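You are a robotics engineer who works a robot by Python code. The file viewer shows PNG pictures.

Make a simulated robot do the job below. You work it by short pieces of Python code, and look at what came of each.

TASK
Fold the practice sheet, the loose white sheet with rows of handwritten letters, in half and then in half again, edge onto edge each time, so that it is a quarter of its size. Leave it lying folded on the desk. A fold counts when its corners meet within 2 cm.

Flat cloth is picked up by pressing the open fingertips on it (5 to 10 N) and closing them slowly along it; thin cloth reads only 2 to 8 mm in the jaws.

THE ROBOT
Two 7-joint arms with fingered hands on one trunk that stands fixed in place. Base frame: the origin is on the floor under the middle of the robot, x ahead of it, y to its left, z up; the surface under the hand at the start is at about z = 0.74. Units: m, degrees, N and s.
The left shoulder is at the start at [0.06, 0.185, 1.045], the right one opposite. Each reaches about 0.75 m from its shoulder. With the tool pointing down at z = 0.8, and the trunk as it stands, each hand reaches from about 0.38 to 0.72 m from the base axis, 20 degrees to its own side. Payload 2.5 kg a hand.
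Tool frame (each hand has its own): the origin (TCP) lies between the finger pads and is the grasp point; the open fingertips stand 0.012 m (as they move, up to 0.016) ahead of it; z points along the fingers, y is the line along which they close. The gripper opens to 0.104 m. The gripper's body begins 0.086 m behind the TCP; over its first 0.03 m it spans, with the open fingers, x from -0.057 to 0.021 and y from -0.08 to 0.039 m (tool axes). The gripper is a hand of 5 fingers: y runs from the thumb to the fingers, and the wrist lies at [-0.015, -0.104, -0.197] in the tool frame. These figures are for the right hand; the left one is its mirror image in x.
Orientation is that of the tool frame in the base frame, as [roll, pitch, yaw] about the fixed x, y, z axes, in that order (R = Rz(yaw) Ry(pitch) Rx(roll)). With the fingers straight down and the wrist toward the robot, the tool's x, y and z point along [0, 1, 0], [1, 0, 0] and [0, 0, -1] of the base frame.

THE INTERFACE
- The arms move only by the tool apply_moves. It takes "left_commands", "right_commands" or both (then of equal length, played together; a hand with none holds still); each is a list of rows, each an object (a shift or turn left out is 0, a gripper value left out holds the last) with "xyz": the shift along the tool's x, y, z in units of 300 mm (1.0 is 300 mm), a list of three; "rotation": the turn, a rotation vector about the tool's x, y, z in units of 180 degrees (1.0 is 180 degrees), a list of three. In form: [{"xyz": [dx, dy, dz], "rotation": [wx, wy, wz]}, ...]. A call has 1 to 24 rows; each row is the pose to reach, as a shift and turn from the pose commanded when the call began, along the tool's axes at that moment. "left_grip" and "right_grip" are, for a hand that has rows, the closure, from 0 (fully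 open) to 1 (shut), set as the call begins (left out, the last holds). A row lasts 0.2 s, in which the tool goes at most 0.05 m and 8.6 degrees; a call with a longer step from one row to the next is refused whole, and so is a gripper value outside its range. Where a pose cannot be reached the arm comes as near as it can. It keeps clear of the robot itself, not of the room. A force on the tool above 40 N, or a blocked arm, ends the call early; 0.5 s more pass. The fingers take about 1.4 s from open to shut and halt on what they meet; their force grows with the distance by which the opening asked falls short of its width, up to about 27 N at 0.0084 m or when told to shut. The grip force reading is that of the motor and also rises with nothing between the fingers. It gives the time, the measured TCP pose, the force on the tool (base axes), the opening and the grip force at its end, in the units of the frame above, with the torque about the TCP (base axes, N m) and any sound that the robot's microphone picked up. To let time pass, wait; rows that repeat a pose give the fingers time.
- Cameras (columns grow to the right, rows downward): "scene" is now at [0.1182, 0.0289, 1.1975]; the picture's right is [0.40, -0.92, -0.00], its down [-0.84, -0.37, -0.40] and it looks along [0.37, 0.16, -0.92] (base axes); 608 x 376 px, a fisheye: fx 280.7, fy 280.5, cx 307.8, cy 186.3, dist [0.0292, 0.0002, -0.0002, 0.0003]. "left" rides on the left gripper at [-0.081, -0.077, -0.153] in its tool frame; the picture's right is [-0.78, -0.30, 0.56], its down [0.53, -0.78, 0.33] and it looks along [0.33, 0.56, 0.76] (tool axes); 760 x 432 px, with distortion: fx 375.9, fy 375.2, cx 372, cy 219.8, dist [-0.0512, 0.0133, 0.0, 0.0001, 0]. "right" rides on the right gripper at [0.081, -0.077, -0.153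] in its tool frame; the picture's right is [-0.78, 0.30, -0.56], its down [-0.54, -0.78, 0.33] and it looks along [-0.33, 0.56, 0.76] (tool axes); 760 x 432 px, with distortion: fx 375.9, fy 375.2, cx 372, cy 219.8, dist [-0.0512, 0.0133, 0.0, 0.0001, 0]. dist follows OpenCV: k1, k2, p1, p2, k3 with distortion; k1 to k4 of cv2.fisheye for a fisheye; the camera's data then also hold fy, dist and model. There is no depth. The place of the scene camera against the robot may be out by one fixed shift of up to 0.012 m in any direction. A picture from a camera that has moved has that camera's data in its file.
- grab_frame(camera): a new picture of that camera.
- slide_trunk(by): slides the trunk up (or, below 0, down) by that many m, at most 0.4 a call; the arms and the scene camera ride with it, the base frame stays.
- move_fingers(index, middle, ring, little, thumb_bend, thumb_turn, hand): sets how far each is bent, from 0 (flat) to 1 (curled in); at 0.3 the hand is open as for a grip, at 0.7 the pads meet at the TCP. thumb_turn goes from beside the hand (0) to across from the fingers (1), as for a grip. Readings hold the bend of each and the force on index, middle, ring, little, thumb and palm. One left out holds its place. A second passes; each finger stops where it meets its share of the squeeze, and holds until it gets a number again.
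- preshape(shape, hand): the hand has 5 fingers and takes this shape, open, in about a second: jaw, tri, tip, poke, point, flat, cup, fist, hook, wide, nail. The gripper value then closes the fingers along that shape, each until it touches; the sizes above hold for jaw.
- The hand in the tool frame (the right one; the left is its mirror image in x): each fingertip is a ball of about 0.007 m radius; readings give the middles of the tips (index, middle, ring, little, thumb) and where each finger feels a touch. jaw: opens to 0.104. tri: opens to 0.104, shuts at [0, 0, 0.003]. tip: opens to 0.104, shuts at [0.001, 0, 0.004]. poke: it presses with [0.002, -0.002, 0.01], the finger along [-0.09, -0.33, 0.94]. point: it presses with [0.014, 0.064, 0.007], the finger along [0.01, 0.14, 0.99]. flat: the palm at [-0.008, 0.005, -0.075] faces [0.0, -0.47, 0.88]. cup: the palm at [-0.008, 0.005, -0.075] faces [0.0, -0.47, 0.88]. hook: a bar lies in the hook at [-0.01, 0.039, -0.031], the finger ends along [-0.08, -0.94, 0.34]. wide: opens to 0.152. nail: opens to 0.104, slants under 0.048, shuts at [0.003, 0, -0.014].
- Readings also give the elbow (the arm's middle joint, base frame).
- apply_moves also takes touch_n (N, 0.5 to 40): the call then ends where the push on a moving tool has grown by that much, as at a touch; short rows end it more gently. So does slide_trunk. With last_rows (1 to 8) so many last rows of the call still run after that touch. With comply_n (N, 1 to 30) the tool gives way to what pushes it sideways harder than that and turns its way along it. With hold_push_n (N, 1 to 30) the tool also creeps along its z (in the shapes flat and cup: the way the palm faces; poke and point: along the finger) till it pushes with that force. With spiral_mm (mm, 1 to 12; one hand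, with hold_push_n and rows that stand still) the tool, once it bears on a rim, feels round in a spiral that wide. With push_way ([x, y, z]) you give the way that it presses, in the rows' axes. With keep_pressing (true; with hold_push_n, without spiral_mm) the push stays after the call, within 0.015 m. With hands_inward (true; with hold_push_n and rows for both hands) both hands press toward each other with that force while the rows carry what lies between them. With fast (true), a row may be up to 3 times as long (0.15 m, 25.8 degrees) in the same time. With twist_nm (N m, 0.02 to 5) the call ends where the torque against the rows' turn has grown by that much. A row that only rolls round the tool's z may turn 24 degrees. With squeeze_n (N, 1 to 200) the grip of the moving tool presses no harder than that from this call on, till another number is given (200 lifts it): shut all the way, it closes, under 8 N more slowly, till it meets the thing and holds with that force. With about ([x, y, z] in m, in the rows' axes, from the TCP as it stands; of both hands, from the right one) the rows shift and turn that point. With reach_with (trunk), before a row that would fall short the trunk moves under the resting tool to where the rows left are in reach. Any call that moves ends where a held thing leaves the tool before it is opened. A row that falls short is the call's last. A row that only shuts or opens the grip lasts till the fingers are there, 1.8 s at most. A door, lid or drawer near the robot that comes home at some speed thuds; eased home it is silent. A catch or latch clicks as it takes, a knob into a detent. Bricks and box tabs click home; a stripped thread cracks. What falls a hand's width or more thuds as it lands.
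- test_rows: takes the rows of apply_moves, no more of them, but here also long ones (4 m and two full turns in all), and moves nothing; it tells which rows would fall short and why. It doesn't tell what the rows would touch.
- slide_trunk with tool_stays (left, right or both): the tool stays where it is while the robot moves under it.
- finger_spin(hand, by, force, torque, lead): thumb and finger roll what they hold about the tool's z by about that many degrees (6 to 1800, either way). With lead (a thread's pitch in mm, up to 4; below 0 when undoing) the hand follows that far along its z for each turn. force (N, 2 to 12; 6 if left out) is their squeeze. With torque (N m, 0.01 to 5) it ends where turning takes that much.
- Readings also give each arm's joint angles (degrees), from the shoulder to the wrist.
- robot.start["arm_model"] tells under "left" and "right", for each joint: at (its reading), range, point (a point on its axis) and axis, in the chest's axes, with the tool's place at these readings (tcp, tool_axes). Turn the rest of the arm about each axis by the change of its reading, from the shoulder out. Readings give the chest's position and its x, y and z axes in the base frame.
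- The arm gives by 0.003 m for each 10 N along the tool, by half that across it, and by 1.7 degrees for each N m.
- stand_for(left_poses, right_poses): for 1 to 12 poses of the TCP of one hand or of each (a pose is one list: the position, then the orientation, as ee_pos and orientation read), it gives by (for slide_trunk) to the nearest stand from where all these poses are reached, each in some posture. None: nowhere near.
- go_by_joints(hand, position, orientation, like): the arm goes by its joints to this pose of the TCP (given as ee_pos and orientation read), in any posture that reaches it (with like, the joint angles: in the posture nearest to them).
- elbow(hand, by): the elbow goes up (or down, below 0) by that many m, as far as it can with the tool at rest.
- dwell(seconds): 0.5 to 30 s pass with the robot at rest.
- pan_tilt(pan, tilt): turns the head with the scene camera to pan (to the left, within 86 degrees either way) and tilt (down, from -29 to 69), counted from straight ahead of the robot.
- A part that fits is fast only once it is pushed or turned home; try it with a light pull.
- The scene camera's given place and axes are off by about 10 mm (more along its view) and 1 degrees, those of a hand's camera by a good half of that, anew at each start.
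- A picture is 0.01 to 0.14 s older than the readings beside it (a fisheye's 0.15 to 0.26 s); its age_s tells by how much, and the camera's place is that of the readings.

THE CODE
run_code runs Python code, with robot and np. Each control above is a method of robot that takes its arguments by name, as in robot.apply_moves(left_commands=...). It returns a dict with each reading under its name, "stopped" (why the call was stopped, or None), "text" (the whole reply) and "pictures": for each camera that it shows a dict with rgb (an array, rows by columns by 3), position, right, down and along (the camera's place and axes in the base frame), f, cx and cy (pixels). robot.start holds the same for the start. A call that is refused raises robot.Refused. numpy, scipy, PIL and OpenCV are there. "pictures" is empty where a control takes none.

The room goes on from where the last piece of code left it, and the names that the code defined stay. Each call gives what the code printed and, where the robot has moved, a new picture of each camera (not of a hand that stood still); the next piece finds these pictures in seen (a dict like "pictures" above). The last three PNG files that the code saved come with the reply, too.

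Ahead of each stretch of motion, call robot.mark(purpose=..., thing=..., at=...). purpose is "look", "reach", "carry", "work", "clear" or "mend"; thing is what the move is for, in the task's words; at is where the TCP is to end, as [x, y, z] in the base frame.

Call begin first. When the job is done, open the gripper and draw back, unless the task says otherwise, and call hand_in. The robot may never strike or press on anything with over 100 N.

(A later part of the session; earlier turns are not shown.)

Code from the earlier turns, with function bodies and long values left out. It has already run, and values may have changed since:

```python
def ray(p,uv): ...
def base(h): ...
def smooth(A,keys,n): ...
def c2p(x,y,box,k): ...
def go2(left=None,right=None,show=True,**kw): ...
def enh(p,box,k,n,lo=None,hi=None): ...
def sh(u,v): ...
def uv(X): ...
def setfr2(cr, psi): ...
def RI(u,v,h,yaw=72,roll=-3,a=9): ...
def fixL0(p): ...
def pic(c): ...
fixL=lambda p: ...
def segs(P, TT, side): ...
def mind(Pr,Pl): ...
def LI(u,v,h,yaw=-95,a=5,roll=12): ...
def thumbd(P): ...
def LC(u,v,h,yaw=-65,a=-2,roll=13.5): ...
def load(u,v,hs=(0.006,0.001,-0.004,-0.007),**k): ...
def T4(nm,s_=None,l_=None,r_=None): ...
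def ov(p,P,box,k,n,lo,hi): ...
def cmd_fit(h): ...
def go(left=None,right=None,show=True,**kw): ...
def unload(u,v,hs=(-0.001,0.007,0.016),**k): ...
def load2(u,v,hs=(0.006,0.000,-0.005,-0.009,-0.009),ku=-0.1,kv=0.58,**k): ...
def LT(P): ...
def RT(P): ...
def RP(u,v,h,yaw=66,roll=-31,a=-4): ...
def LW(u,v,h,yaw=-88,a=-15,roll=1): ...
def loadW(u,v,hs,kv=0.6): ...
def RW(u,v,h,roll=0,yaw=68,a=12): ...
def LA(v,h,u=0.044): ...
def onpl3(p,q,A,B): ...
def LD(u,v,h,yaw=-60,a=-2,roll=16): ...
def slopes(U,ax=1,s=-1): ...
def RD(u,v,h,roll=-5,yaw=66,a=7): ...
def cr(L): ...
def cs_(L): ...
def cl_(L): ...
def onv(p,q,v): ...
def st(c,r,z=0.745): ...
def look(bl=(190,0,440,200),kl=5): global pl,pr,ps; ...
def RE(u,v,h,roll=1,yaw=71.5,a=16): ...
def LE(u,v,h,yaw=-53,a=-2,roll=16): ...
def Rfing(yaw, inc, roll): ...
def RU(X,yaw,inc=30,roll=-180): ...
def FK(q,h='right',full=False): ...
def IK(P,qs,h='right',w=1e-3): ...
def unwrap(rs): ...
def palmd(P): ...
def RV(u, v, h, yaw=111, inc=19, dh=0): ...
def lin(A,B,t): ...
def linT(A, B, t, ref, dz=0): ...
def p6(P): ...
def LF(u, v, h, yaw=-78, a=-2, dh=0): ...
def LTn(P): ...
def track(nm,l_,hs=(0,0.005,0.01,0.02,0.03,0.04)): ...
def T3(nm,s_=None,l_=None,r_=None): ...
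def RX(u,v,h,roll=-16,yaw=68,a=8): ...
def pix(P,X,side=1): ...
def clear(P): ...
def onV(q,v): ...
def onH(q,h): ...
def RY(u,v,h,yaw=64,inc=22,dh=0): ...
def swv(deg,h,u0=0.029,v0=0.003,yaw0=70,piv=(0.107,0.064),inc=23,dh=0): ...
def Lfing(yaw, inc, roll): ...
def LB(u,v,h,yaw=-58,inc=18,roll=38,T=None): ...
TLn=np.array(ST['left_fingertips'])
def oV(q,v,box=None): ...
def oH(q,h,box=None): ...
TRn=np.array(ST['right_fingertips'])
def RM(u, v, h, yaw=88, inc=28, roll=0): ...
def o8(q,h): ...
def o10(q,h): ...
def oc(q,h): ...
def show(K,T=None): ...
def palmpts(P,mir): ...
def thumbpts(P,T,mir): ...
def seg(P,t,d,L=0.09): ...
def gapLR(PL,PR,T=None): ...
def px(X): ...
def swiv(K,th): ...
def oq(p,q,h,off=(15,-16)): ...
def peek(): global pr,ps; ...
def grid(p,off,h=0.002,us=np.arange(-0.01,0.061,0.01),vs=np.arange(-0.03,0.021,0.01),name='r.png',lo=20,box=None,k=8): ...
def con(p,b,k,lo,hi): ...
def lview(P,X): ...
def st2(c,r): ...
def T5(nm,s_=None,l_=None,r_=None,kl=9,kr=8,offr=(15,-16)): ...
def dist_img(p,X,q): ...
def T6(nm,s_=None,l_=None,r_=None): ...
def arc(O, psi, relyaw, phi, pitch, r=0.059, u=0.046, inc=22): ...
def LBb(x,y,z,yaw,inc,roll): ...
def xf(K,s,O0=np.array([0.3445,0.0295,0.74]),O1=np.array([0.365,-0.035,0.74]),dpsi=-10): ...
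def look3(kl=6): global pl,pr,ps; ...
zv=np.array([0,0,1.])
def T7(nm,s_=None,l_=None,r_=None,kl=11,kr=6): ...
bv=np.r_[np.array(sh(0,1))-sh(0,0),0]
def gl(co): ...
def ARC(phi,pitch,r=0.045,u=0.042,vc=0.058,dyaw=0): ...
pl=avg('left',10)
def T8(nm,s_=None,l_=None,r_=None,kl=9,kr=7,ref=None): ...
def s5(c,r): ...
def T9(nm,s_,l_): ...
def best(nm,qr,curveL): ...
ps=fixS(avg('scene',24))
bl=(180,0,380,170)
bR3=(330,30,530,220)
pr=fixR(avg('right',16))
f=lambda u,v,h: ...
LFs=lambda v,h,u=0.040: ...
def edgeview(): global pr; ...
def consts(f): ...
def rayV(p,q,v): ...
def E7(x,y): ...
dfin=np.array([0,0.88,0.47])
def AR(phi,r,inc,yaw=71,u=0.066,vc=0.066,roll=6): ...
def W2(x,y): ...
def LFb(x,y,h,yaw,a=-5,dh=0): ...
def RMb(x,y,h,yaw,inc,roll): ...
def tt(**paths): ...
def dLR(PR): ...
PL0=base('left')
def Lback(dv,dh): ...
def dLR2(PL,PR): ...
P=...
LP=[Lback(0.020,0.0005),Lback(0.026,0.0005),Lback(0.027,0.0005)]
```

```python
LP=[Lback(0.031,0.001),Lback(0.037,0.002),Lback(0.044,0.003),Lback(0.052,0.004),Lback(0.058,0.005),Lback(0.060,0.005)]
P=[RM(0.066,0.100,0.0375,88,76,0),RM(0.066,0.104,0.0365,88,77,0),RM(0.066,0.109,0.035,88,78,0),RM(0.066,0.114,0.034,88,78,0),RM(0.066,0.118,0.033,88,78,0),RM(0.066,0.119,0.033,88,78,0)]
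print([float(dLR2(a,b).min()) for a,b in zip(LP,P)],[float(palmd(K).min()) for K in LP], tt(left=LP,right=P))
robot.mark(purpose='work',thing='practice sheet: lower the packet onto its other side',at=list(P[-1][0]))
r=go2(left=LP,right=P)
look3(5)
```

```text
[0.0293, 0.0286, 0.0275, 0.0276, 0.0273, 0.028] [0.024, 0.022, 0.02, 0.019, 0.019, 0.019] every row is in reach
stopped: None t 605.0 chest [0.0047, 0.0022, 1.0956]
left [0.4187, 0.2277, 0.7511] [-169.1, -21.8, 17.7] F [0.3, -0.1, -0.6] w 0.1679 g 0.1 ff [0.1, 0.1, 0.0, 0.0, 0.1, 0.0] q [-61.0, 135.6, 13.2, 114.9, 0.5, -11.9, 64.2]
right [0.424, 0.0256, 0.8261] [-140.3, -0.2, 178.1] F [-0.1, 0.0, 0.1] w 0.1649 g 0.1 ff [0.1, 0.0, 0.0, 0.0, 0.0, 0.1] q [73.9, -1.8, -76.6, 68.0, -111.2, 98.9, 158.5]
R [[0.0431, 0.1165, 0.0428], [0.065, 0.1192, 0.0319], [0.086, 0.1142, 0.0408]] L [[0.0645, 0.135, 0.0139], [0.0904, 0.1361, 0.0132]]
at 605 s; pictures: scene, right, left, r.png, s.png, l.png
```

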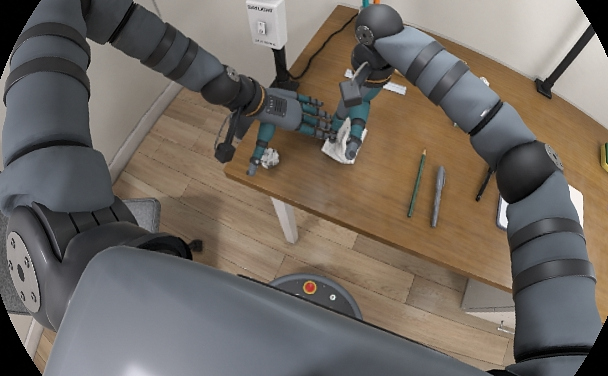

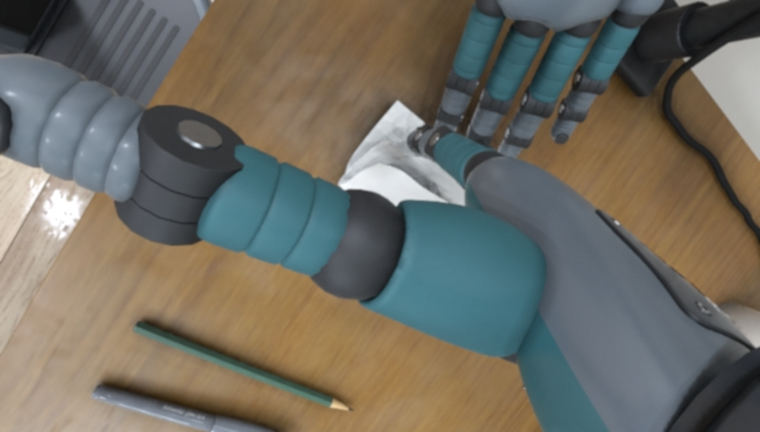

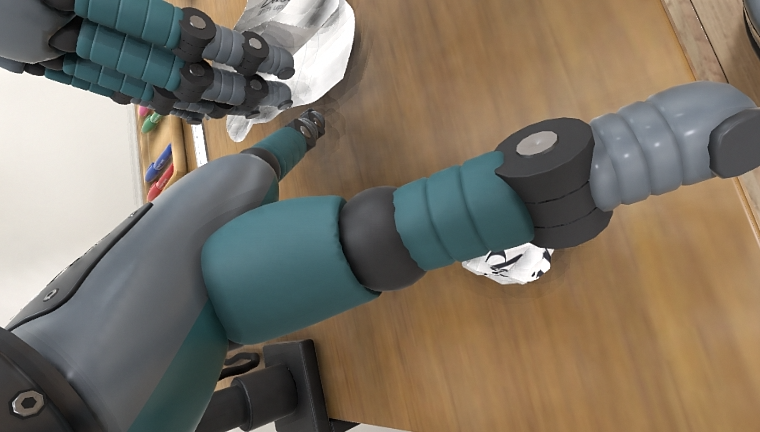

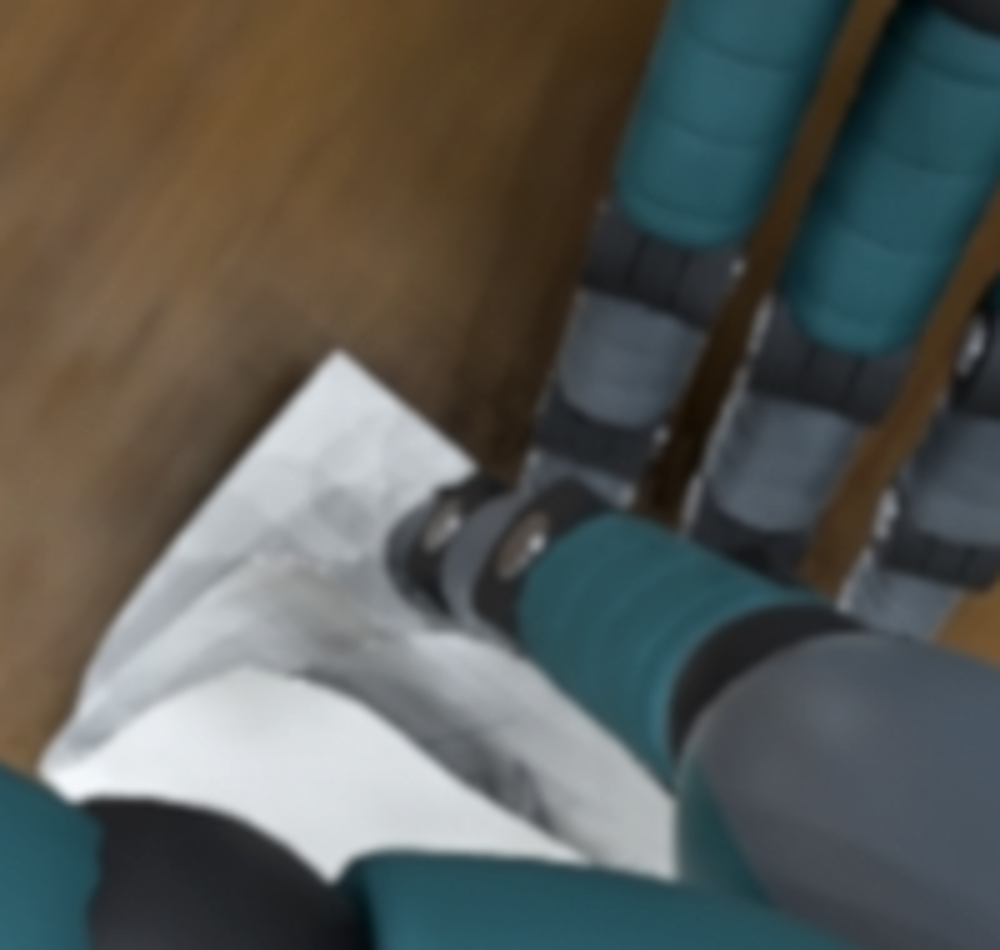

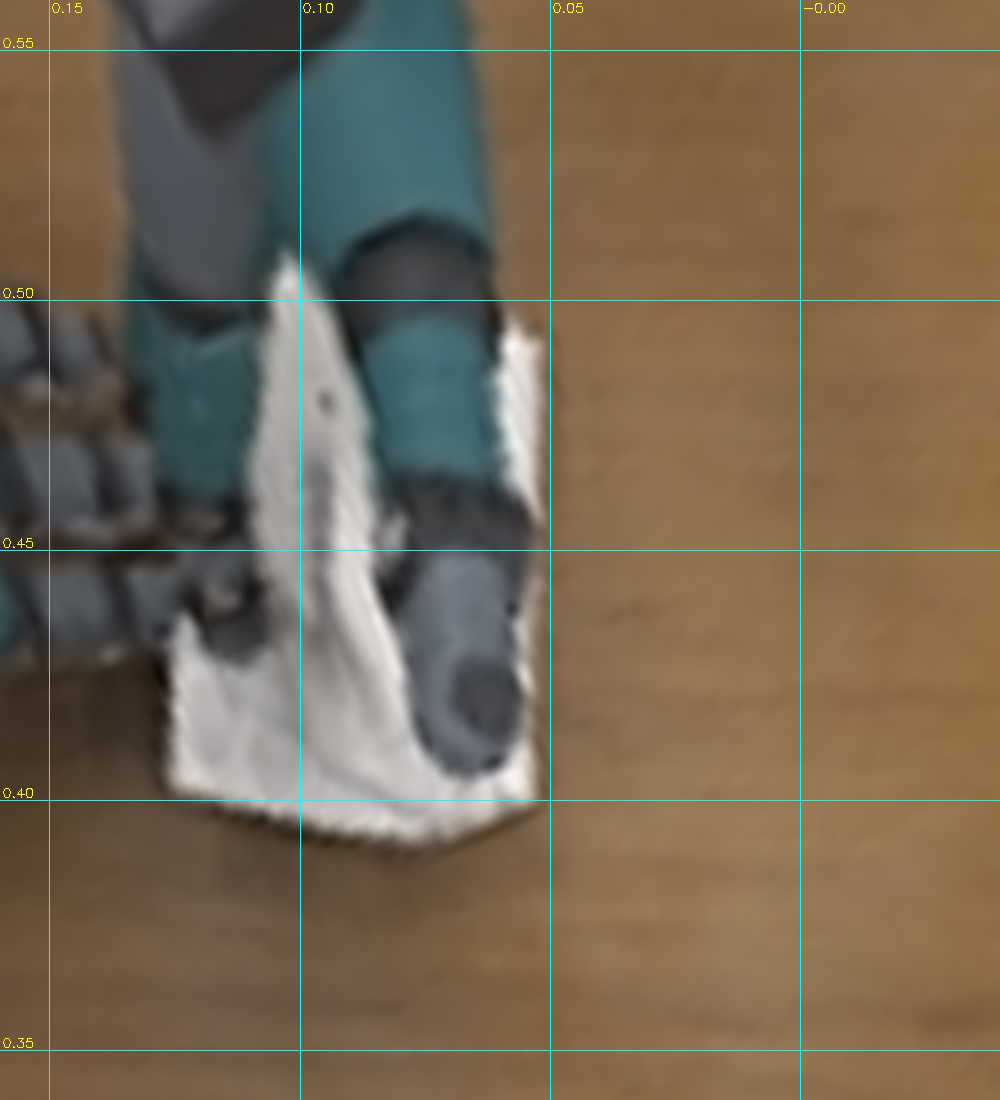

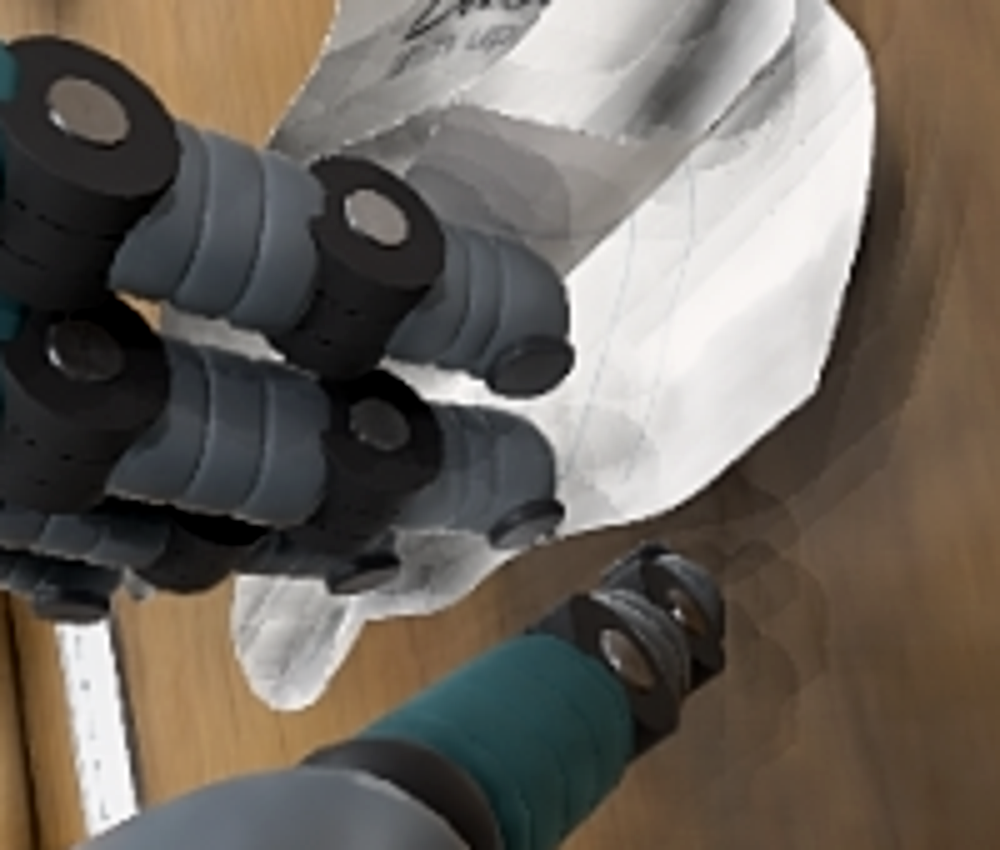

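```python
P1_=[RM(0.066,0.122,0.040,88,78,0),RM(0.066,0.126,0.050,88,78,0),RM(0.066,0.129,0.063,88,77,0),RM(0.066,0.128,0.078,88,75,0),RM(0.066,0.120,0.090,88,71,0)]
P2_=smooth(P1_[-1],[RM(0.070,0.075,0.095,86,52,0),RM(0.075,0.030,0.060,84,32,0)],9)
P=P1_+P2_
LP=[Lback(0.063,0.006),Lback(0.070,0.009),Lback(0.078,0.012),Lback(0.086,0.015),Lback(0.091,0.017),Lback(0.093,0.018)]
LP=LP+[LP[-1]]*(len(P)-len(LP))
print([float(dLR2(a,b).min()) for a,b in zip(LP,P)][:6],[float(palmd(K).min()) for K in LP[:6]], tt(left=LP,right=P))
robot.mark(purpose='clear',thing='practice sheet: let the turned packet go',at=list(P[-1][0]))
r=go2(left=LP,right=P)
XR=(0.35,0.54); YR=(0.0,0.19)
look3(5)
```

```text
[0.0325, 0.0397, 0.0506, 0.0655, 0.0815, 0.0882] [0.02, 0.023, 0.027, 0.032, 0.036, 0.038] every row is in reach
stopped: stopped in row 5 (right hand): the held thing left the tool; the commanded pose is now the measured one t 606.4 chest [0.0046, 0.002, 1.0954]
left [0.4194, 0.2481, 0.7597] [-169.1, -21.8, 17.7] F [-1.1, 0.0, 0.1] w 0.1679 g 0.2 ff [0.0, 0.1, 0.1, 0.0, 0.0, 0.0] q [-57.0, 133.3, 9.8, 113.9, -0.1, -7.7, 62.9]
right [0.4232, 0.0345, 0.8573] [-141.8, -0.4, 178.1] F [0.2, 1.0, 0.3] w 0.1649 g 0.1 ff [0.0, 0.1, 0.0, 0.0, 0.0, 0.0] q [80.5, -1.6, -79.1, 68.6, -103.2, 97.9, 160.3]
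stopped: None t 609.3 chest [0.0051, 0.0006, 1.094]
left [0.4203, 0.2593, 0.7646] [-168.7, -22.2, 17.6] F [0.0, 0.1, 0.5] w 0.1679 g 0.1 ff [0.0, 0.0, 0.0, 0.1, 0.1, 0.1] q [-54.5, 132.2, 7.5, 113.5, -0.5, -5.8, 62.1]
right [0.431, -0.0754, 0.7744] [174.1, 0.0, 174.2] F [-0.2, 0.0, -0.1] w 0.1649 g 0.0 ff [0.1, 0.0, 0.0, 0.1, 0.1, 0.1] q [48.6, 42.2, -58.1, 91.8, -87.1, 62.0, 128.6]
R [[0.0516, 0.0216, 0.0626], [0.0746, 0.0291, 0.0583], [0.0943, 0.0173, 0.0623]] L [[0.0679, 0.1665, 0.0267], [0.0937, 0.1676, 0.0261]]
at 609 s; pictures: scene, right, left, r.png, s.png, l.png
```

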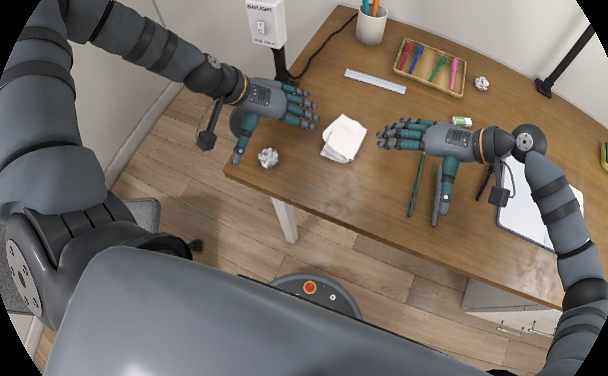

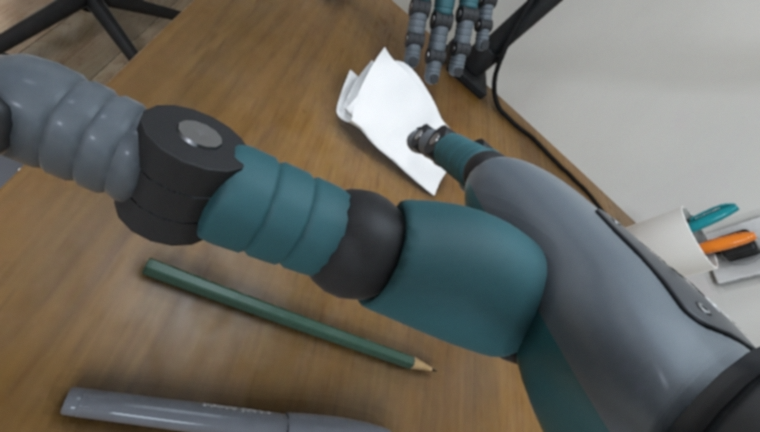

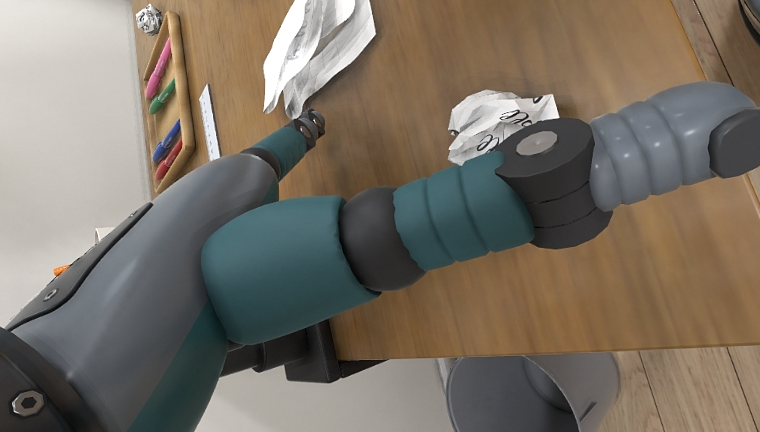

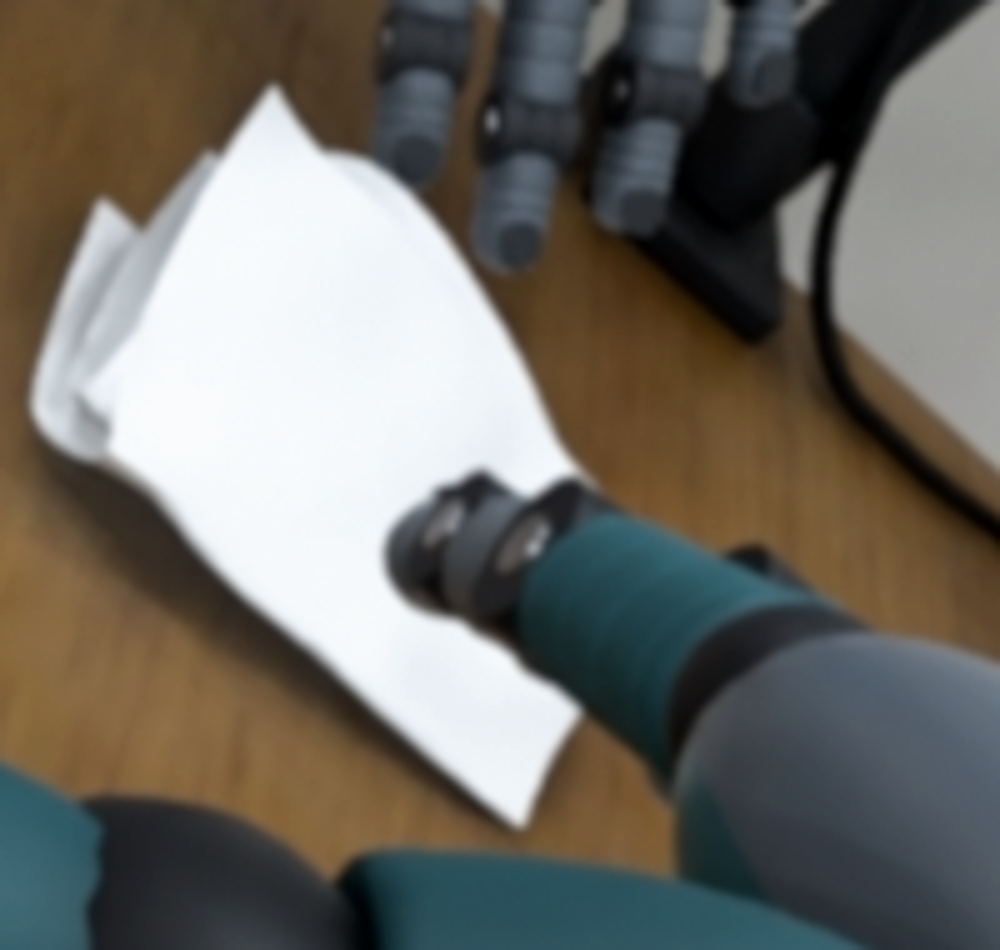

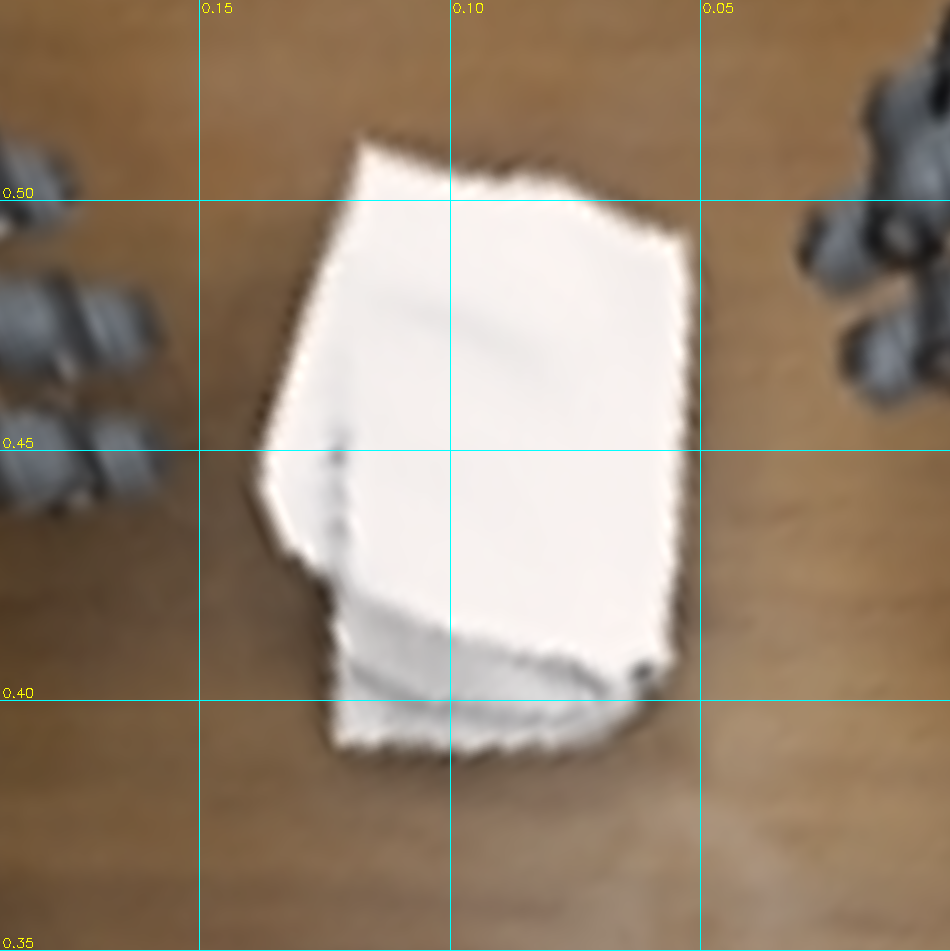

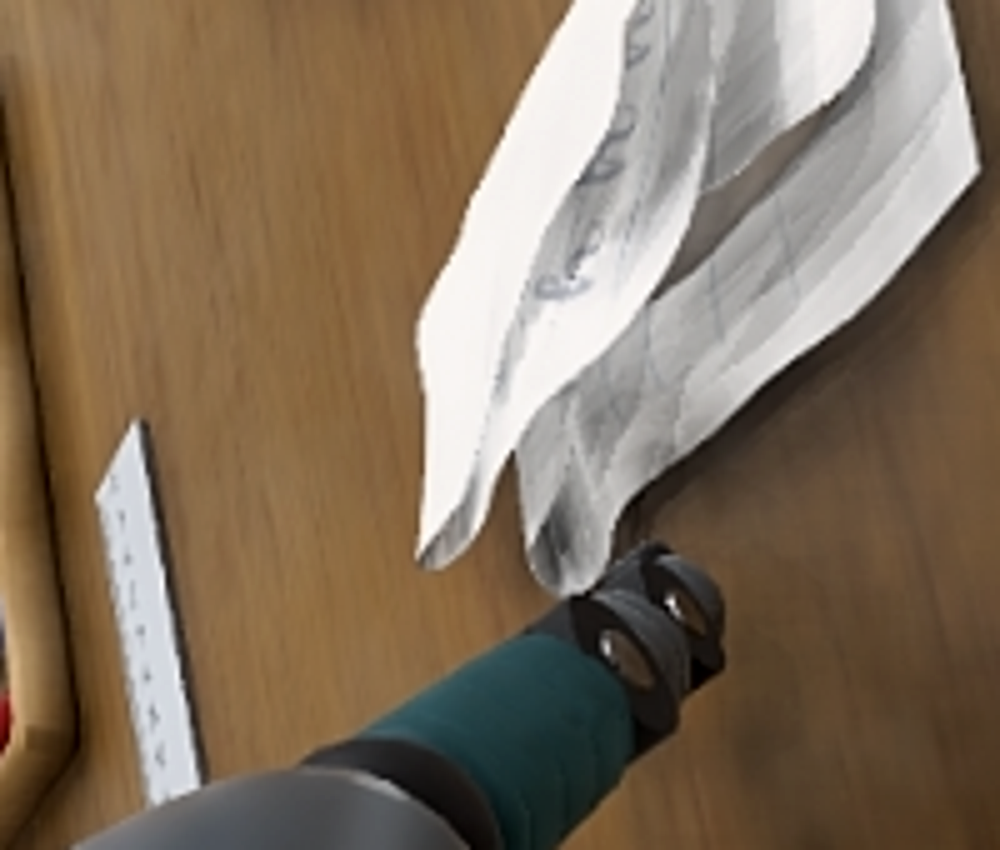

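```python
setfr2([0.392,0.056],-3)
def rayS(px,py,k=5000):
    X=np.array([XR[1]-py/k,YR[1]-px/k,0.745]); o=np.array(ps['position'],float); d=X-o; return o,d/np.linalg.norm(d)
def rayC(p,x,y,box,k):
    q=np.ravel(c2p(x,y,box,k)); d=np.ravel(ray(p,q)); return np.array(p['position'],float),d/np.linalg.norm(d)
def isect(rs):
    A=sum(np.eye(3)-np.outer(d,d) for o,d in rs); b=sum((np.eye(3)-np.outer(d,d))@o for o,d in rs)
    X=np.linalg.solve(A,b); e=[np.linalg.norm((np.eye(3)-np.outer(d,d))@(X-o)) for o,d in rs]
    return X,e
def M(nm,s=None,l=None,r=None,kl=5,kr=5,boxl=None,boxr=None):
    rs=[]
    if s: rs.append(rayS(*s))
    if l: rs.append(rayC(pl,*l,boxl or bl,kl))
    if r: rs.append(rayC(pr,*r,boxr or bR3,kr))
    X,e=isect(rs); U=np.ravel(uv(X)); print(nm,U.round(4).tolist(),np.round(e,4).tolist()); return U
M('LL',s=(338,590),r=(275,85)); M('UR',s=(345,665),r=(212,152)); M('LR',s=(335,745),r=(103,198)); M('LR',s=(335,745),l=(982,168)); M('LR',l=(982,168),r=(103,198))
M('far',s=(690,238),r=(523,830)); M('far',s=(690,238),l=(420,325)); M('CL',s=(362,140),l=(420,565)); M('UL',s=(280,545),r=(345,152)); M('neartop',s=(668,665),r=(110,445))
enh(ps,(305,100,385,180),12,'s.png',150,255)
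enh(pl,(240,0,400,130),6,'l.png',60,255)
enh(pr,(330,40,450,160),8,'r.png',140,255)
```

```text
LL [0.0052, 0.0594, 0.0468] [0.003, 0.003]
UR [0.0032, 0.0616, 0.0298] [0.0049, 0.0049]
LR [-0.0032, 0.0668, 0.0093] [0.0032, 0.0032]
LR [-0.0034, 0.0672, 0.0049] [0.001, 0.001]
LR [-0.0021, 0.0694, 0.0082] [0.0023, 0.0023]
far [0.1031, 0.0011, 0.0065] [0.003, 0.003]
far [0.1144, 0.0074, 0.0017] [0.0107, 0.0107]
CL [0.1051, 0.0649, 0.0214] [0.0011, 0.0011]
UL [0.0208, 0.0729, 0.0383] [0.0054, 0.0054]
neartop [0.0104, 0.0006, 0.0186] [0.0028, 0.0028]
at 609 s; pictures: s.png, l.png, r.png
```

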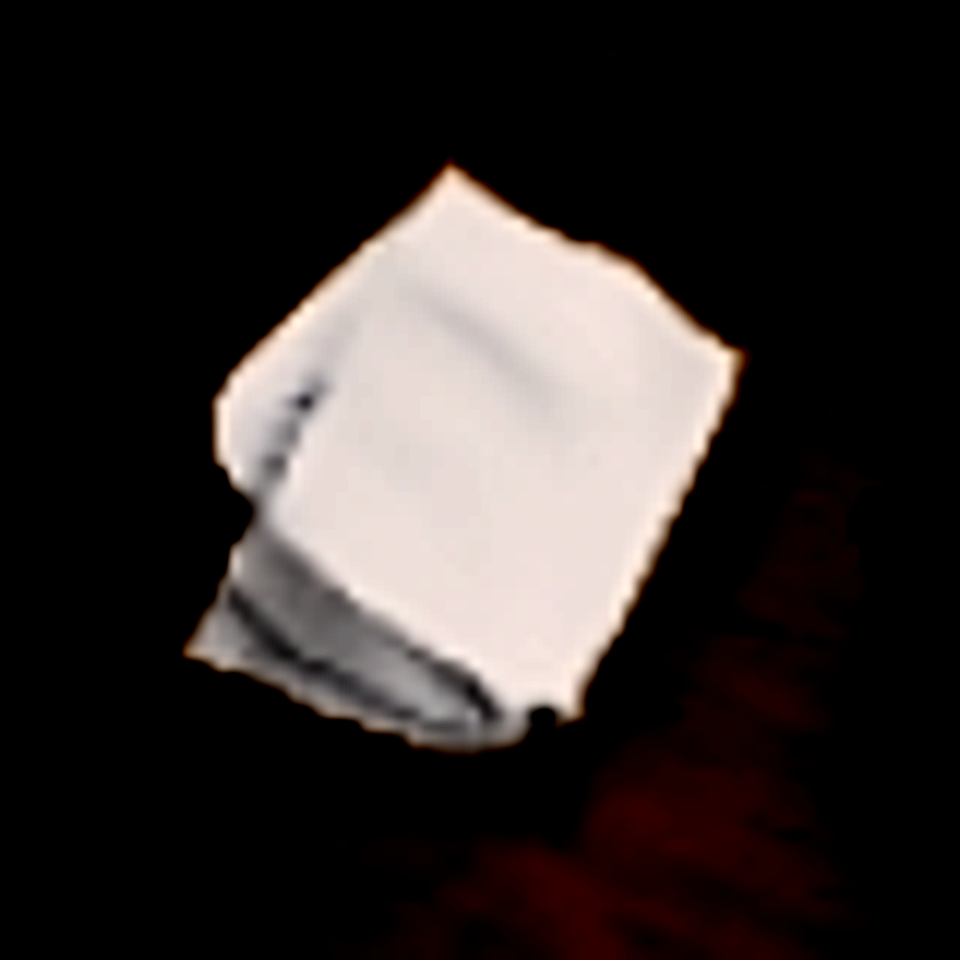

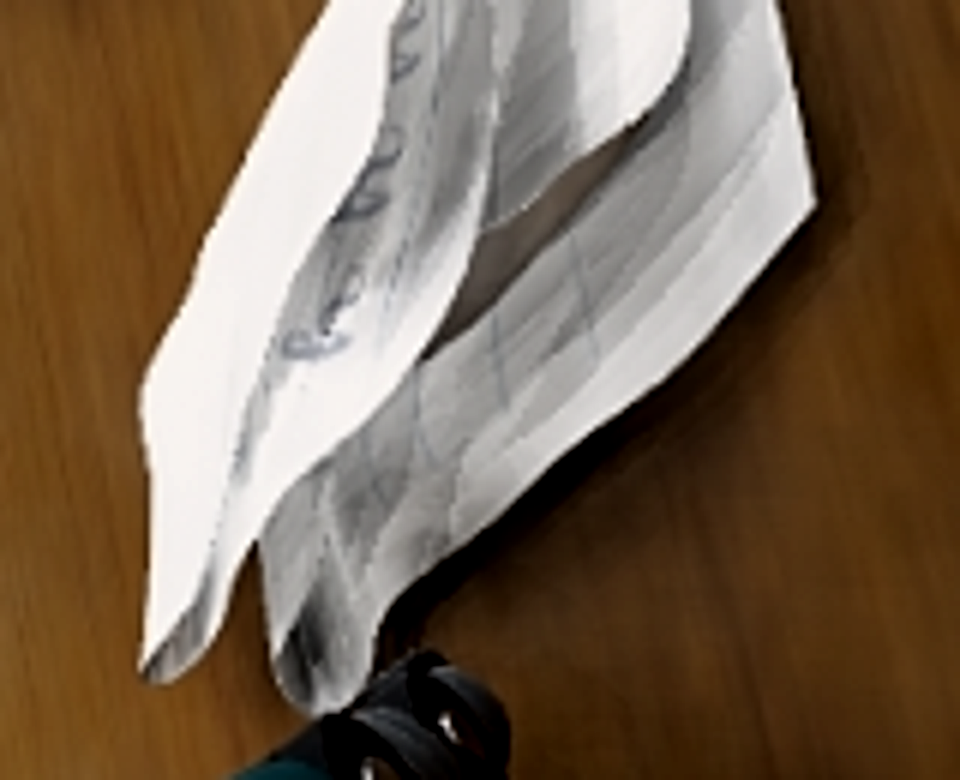

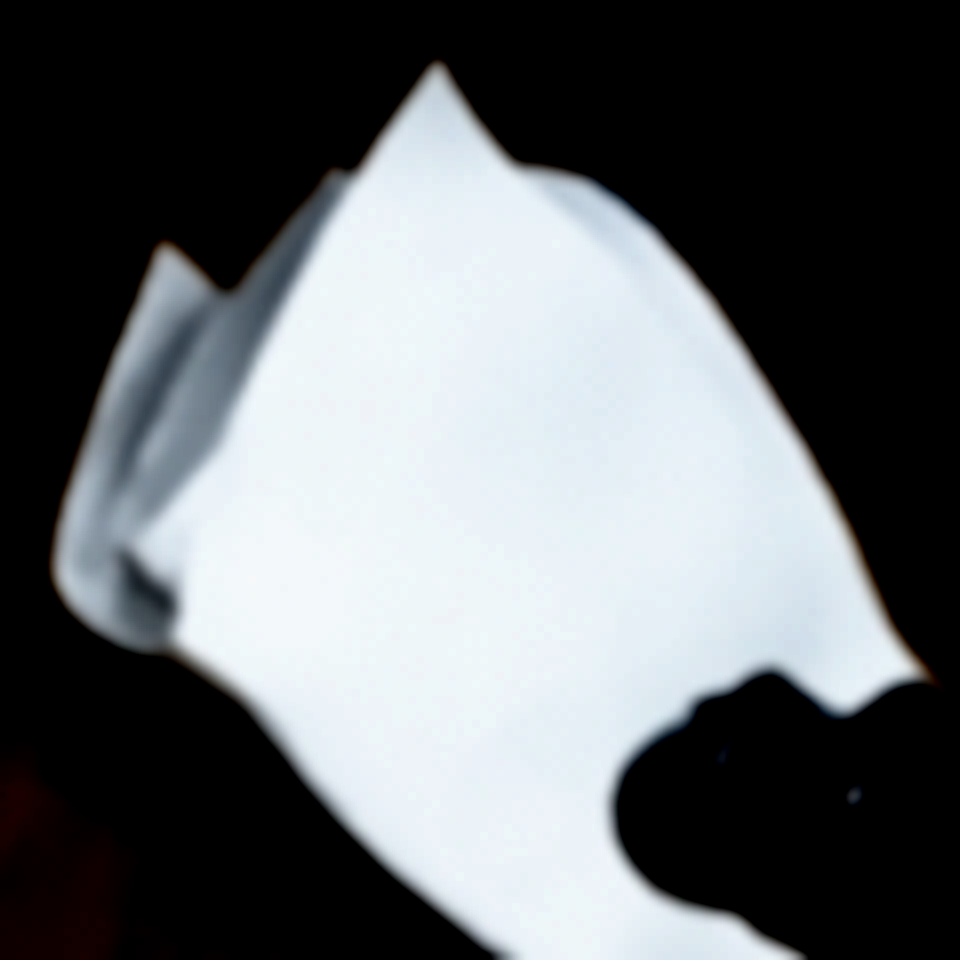

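```python
bl6=(240,0,400,130)
def LV(x,y,v,box=bl6,k=6,p=None): return rayV(p or pl,np.ravel(c2p(x,y,box,k)),v).round(4).tolist()
for nm,pts,v in (('CLloop',[(140,672),(160,683),(205,655),(225,600),(260,535),(330,455),(420,355)],0.067),('LLedge',[(170,640),(205,580),(235,460),(280,310),(340,195),(385,100)],0.062),('CRloop',[(262,560),(275,660),(315,712),(360,680),(385,605),(480,535),(650,395),(815,203)],0.068)):
    print(nm,[LV(*q,v) for q in pts])
for yaw,a in ((-70,-11),(-60,-14),(-55,-18),(-50,-22)):
    K=LF(0.034,0.0745,0.008,yaw,a,0.002); print(yaw,a,palmd(K),tt(left=[K])[:90]); show(K,TLn)
    print([lview(K,np.r_[sh(u_,v_),0.74+h_]) for u_,v_,h_ in ((0.108,0.066,0.008),(0.0,0.066,0.03),(0.018,0.08,0.003))])
for inc,yaw,ro in ((42,85,0),(42,85,-6),(45,88,-6)):
    K=RM(0.082,0.056,0.009,yaw,inc,ro); show(K); print(tt(right=[K,RM(0.11,0.056,0.009,yaw,inc,ro)])[:90])
```

```text
CLloop [[0.1018, 0.067, 0.0245], [0.1037, 0.067, 0.0211], [0.0955, 0.067, 0.0191], [0.0829, 0.067, 0.0227], [0.0689, 0.067, 0.0254], [0.0522, 0.067, 0.0259], [0.0335, 0.067, 0.0262]]
LLedge [[0.1018, 0.062, 0.0199], [0.0874, 0.062, 0.0222], [0.0637, 0.062, 0.0302], [0.0389, 0.062, 0.0378], [0.0218, 0.062, 0.0408], [0.0095, 0.062, 0.0432]]
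CRloop [[0.072, 0.068, 0.0237], [0.0922, 0.068, 0.0117], [0.103, 0.068, 0.0004], [0.0935, 0.068, -0.0007], [0.076, 0.068, 0.0058], [0.0585, 0.068, 0.0037], [0.0285, 0.068, 0.002], [-0.0027, 0.068, 0.0061]]
-70 -11 [0.027 0.013] every row is in reach
[[0.034, 0.0745, 0.008], [0.0588, 0.0766, 0.01], [0.0721, 0.088, 0.0269], [0.0752, 0.1103, 0.0519], [-0.1311, 0.1433, 0.043]]
[array([263., 152.]), array([302.,  77.]), array([336., 124.])]
-60 -14 [0.037 0.029] every row is in reach
[[0.034, 0.0745, 0.008], [0.0579, 0.0813, 0.01], [0.0689, 0.0943, 0.0274], [0.068, 0.1156, 0.0535], [-0.1409, 0.1077, 0.047]]
[array([259., 132.]), array([306.,  91.]), array([336., 130.])]
-55 -18 [0.049 0.042] every row is in reach
[[0.034, 0.0745, 0.008], [0.057, 0.084, 0.01], [0.0668, 0.0972, 0.028], [0.064, 0.1166, 0.0553], [-0.1426, 0.084, 0.052]]
[array([256., 119.]), array([309., 103.]), array([336., 133.])]
-50 -22 [0.06  0.056] left hand would fall short: row 1 (row 1: joint 1, 2 at its end (1 is at the shoulder); sh
[[0.034, 0.0745, 0.008], [0.0557, 0.0866, 0.01], [0.0644, 0.0999, 0.0285], [0.0602, 0.1173, 0.057], [-0.141, 0.0601, 0.0567]]
[array([251., 106.]), array([313., 114.]), array([337., 136.])]
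[[0.0588, 0.0463, 0.0148], [0.082, 0.056, 0.009], [0.1024, 0.0469, 0.0141], [0.1228, 0.0292, 0.0315], [-0.0416, -0.0799, 0.0921]]
every row is in reach
[[0.0592, 0.0447, 0.013], [0.082, 0.056, 0.009], [0.1025, 0.0483, 0.0157], [0.1227, 0.0321, 0.0347], [-0.0379, -0.0883, 0.083]]
every row is in reach
[[0.0598, 0.0438, 0.0136], [0.082, 0.056, 0.009], [0.1029, 0.0498, 0.0161], [0.1239, 0.0357, 0.0359], [-0.0303, -0.0903, 0.0906]]
every row is in reach
at 609 s; pictures: scene
```

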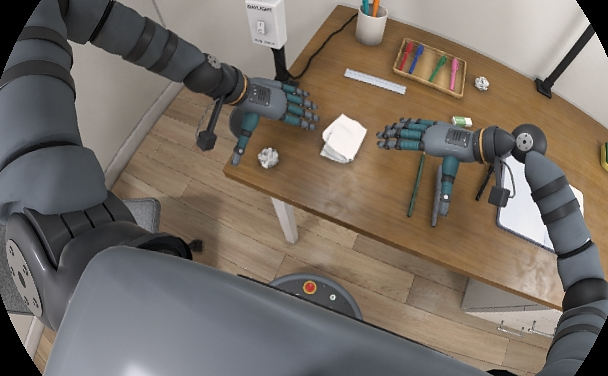

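```python
def RD_(u,v,h,yaw=86,inc=50,ro=-8): return RM(u,v,h,yaw,inc,ro)
show(RD_(0.082,0.056,0.009))
P=smooth(base('right'),[RD_(0.081,0.048,0.046,85,45,-5),RD_(0.082,0.054,0.031)],5)+[RD_(0.082,0.0555,0.022),RD_(0.082,0.0565,0.015),RD_(0.082,0.057,0.012),RD_(0.082,0.057,0.012)]
LP=smooth(base('left'),[LF(0.034,0.094,0.036,-56,-18,0.002)],6)
LP=LP+[LP[-1]]*(len(P)-len(LP))
print(tt(left=LP,right=P),[float(palmd(K).min()) for K in LP])
robot.mark(purpose='reach',thing='practice sheet: top layer near the first fold',at=list(P[-1][0]))
r=go2(left=LP,right=P)
bl=(200,0,400,170)
look3(5)
```

```text
[[0.0596, 0.0444, 0.0141], [0.082, 0.056, 0.009], [0.1027, 0.0503, 0.0171], [0.123, 0.0377, 0.0385], [-0.0336, -0.0817, 0.1003]]
every row is in reach [0.037, 0.038, 0.042, 0.047, 0.051, 0.054, 0.054, 0.054, 0.054]
stopped: None t 611.3 chest [0.0041, 0.0011, 1.0943]
left [0.3821, 0.2342, 0.7881] [-161.9, -28.7, 33.7] F [-0.2, 0.0, 0.1] w 0.1679 g 0.0 ff [0.0, 0.0, 0.1, 0.1, 0.0, 0.0] q [-54.7, 139.7, 14.6, 133.3, 21.4, -43.9, 63.6]
right [0.47, 0.0067, 0.7582] [-168.0, 4.6, -177.8] F [-0.5, 0.4, 0.7] w 0.1649 g 0.1 ff [0.0, 0.0, 0.0, 0.0, 0.1, 0.0] q [62.4, 17.4, -71.5, 74.7, -104.9, 69.5, 137.1]
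R [[0.0614, 0.0462, 0.0171], [0.0826, 0.0572, 0.0114], [0.1039, 0.0521, 0.0195]] L [[0.0348, 0.0916, 0.0381], [0.0577, 0.1035, 0.0399]]
at 611 s; pictures: scene, right, left, r.png, s.png, l.png
```

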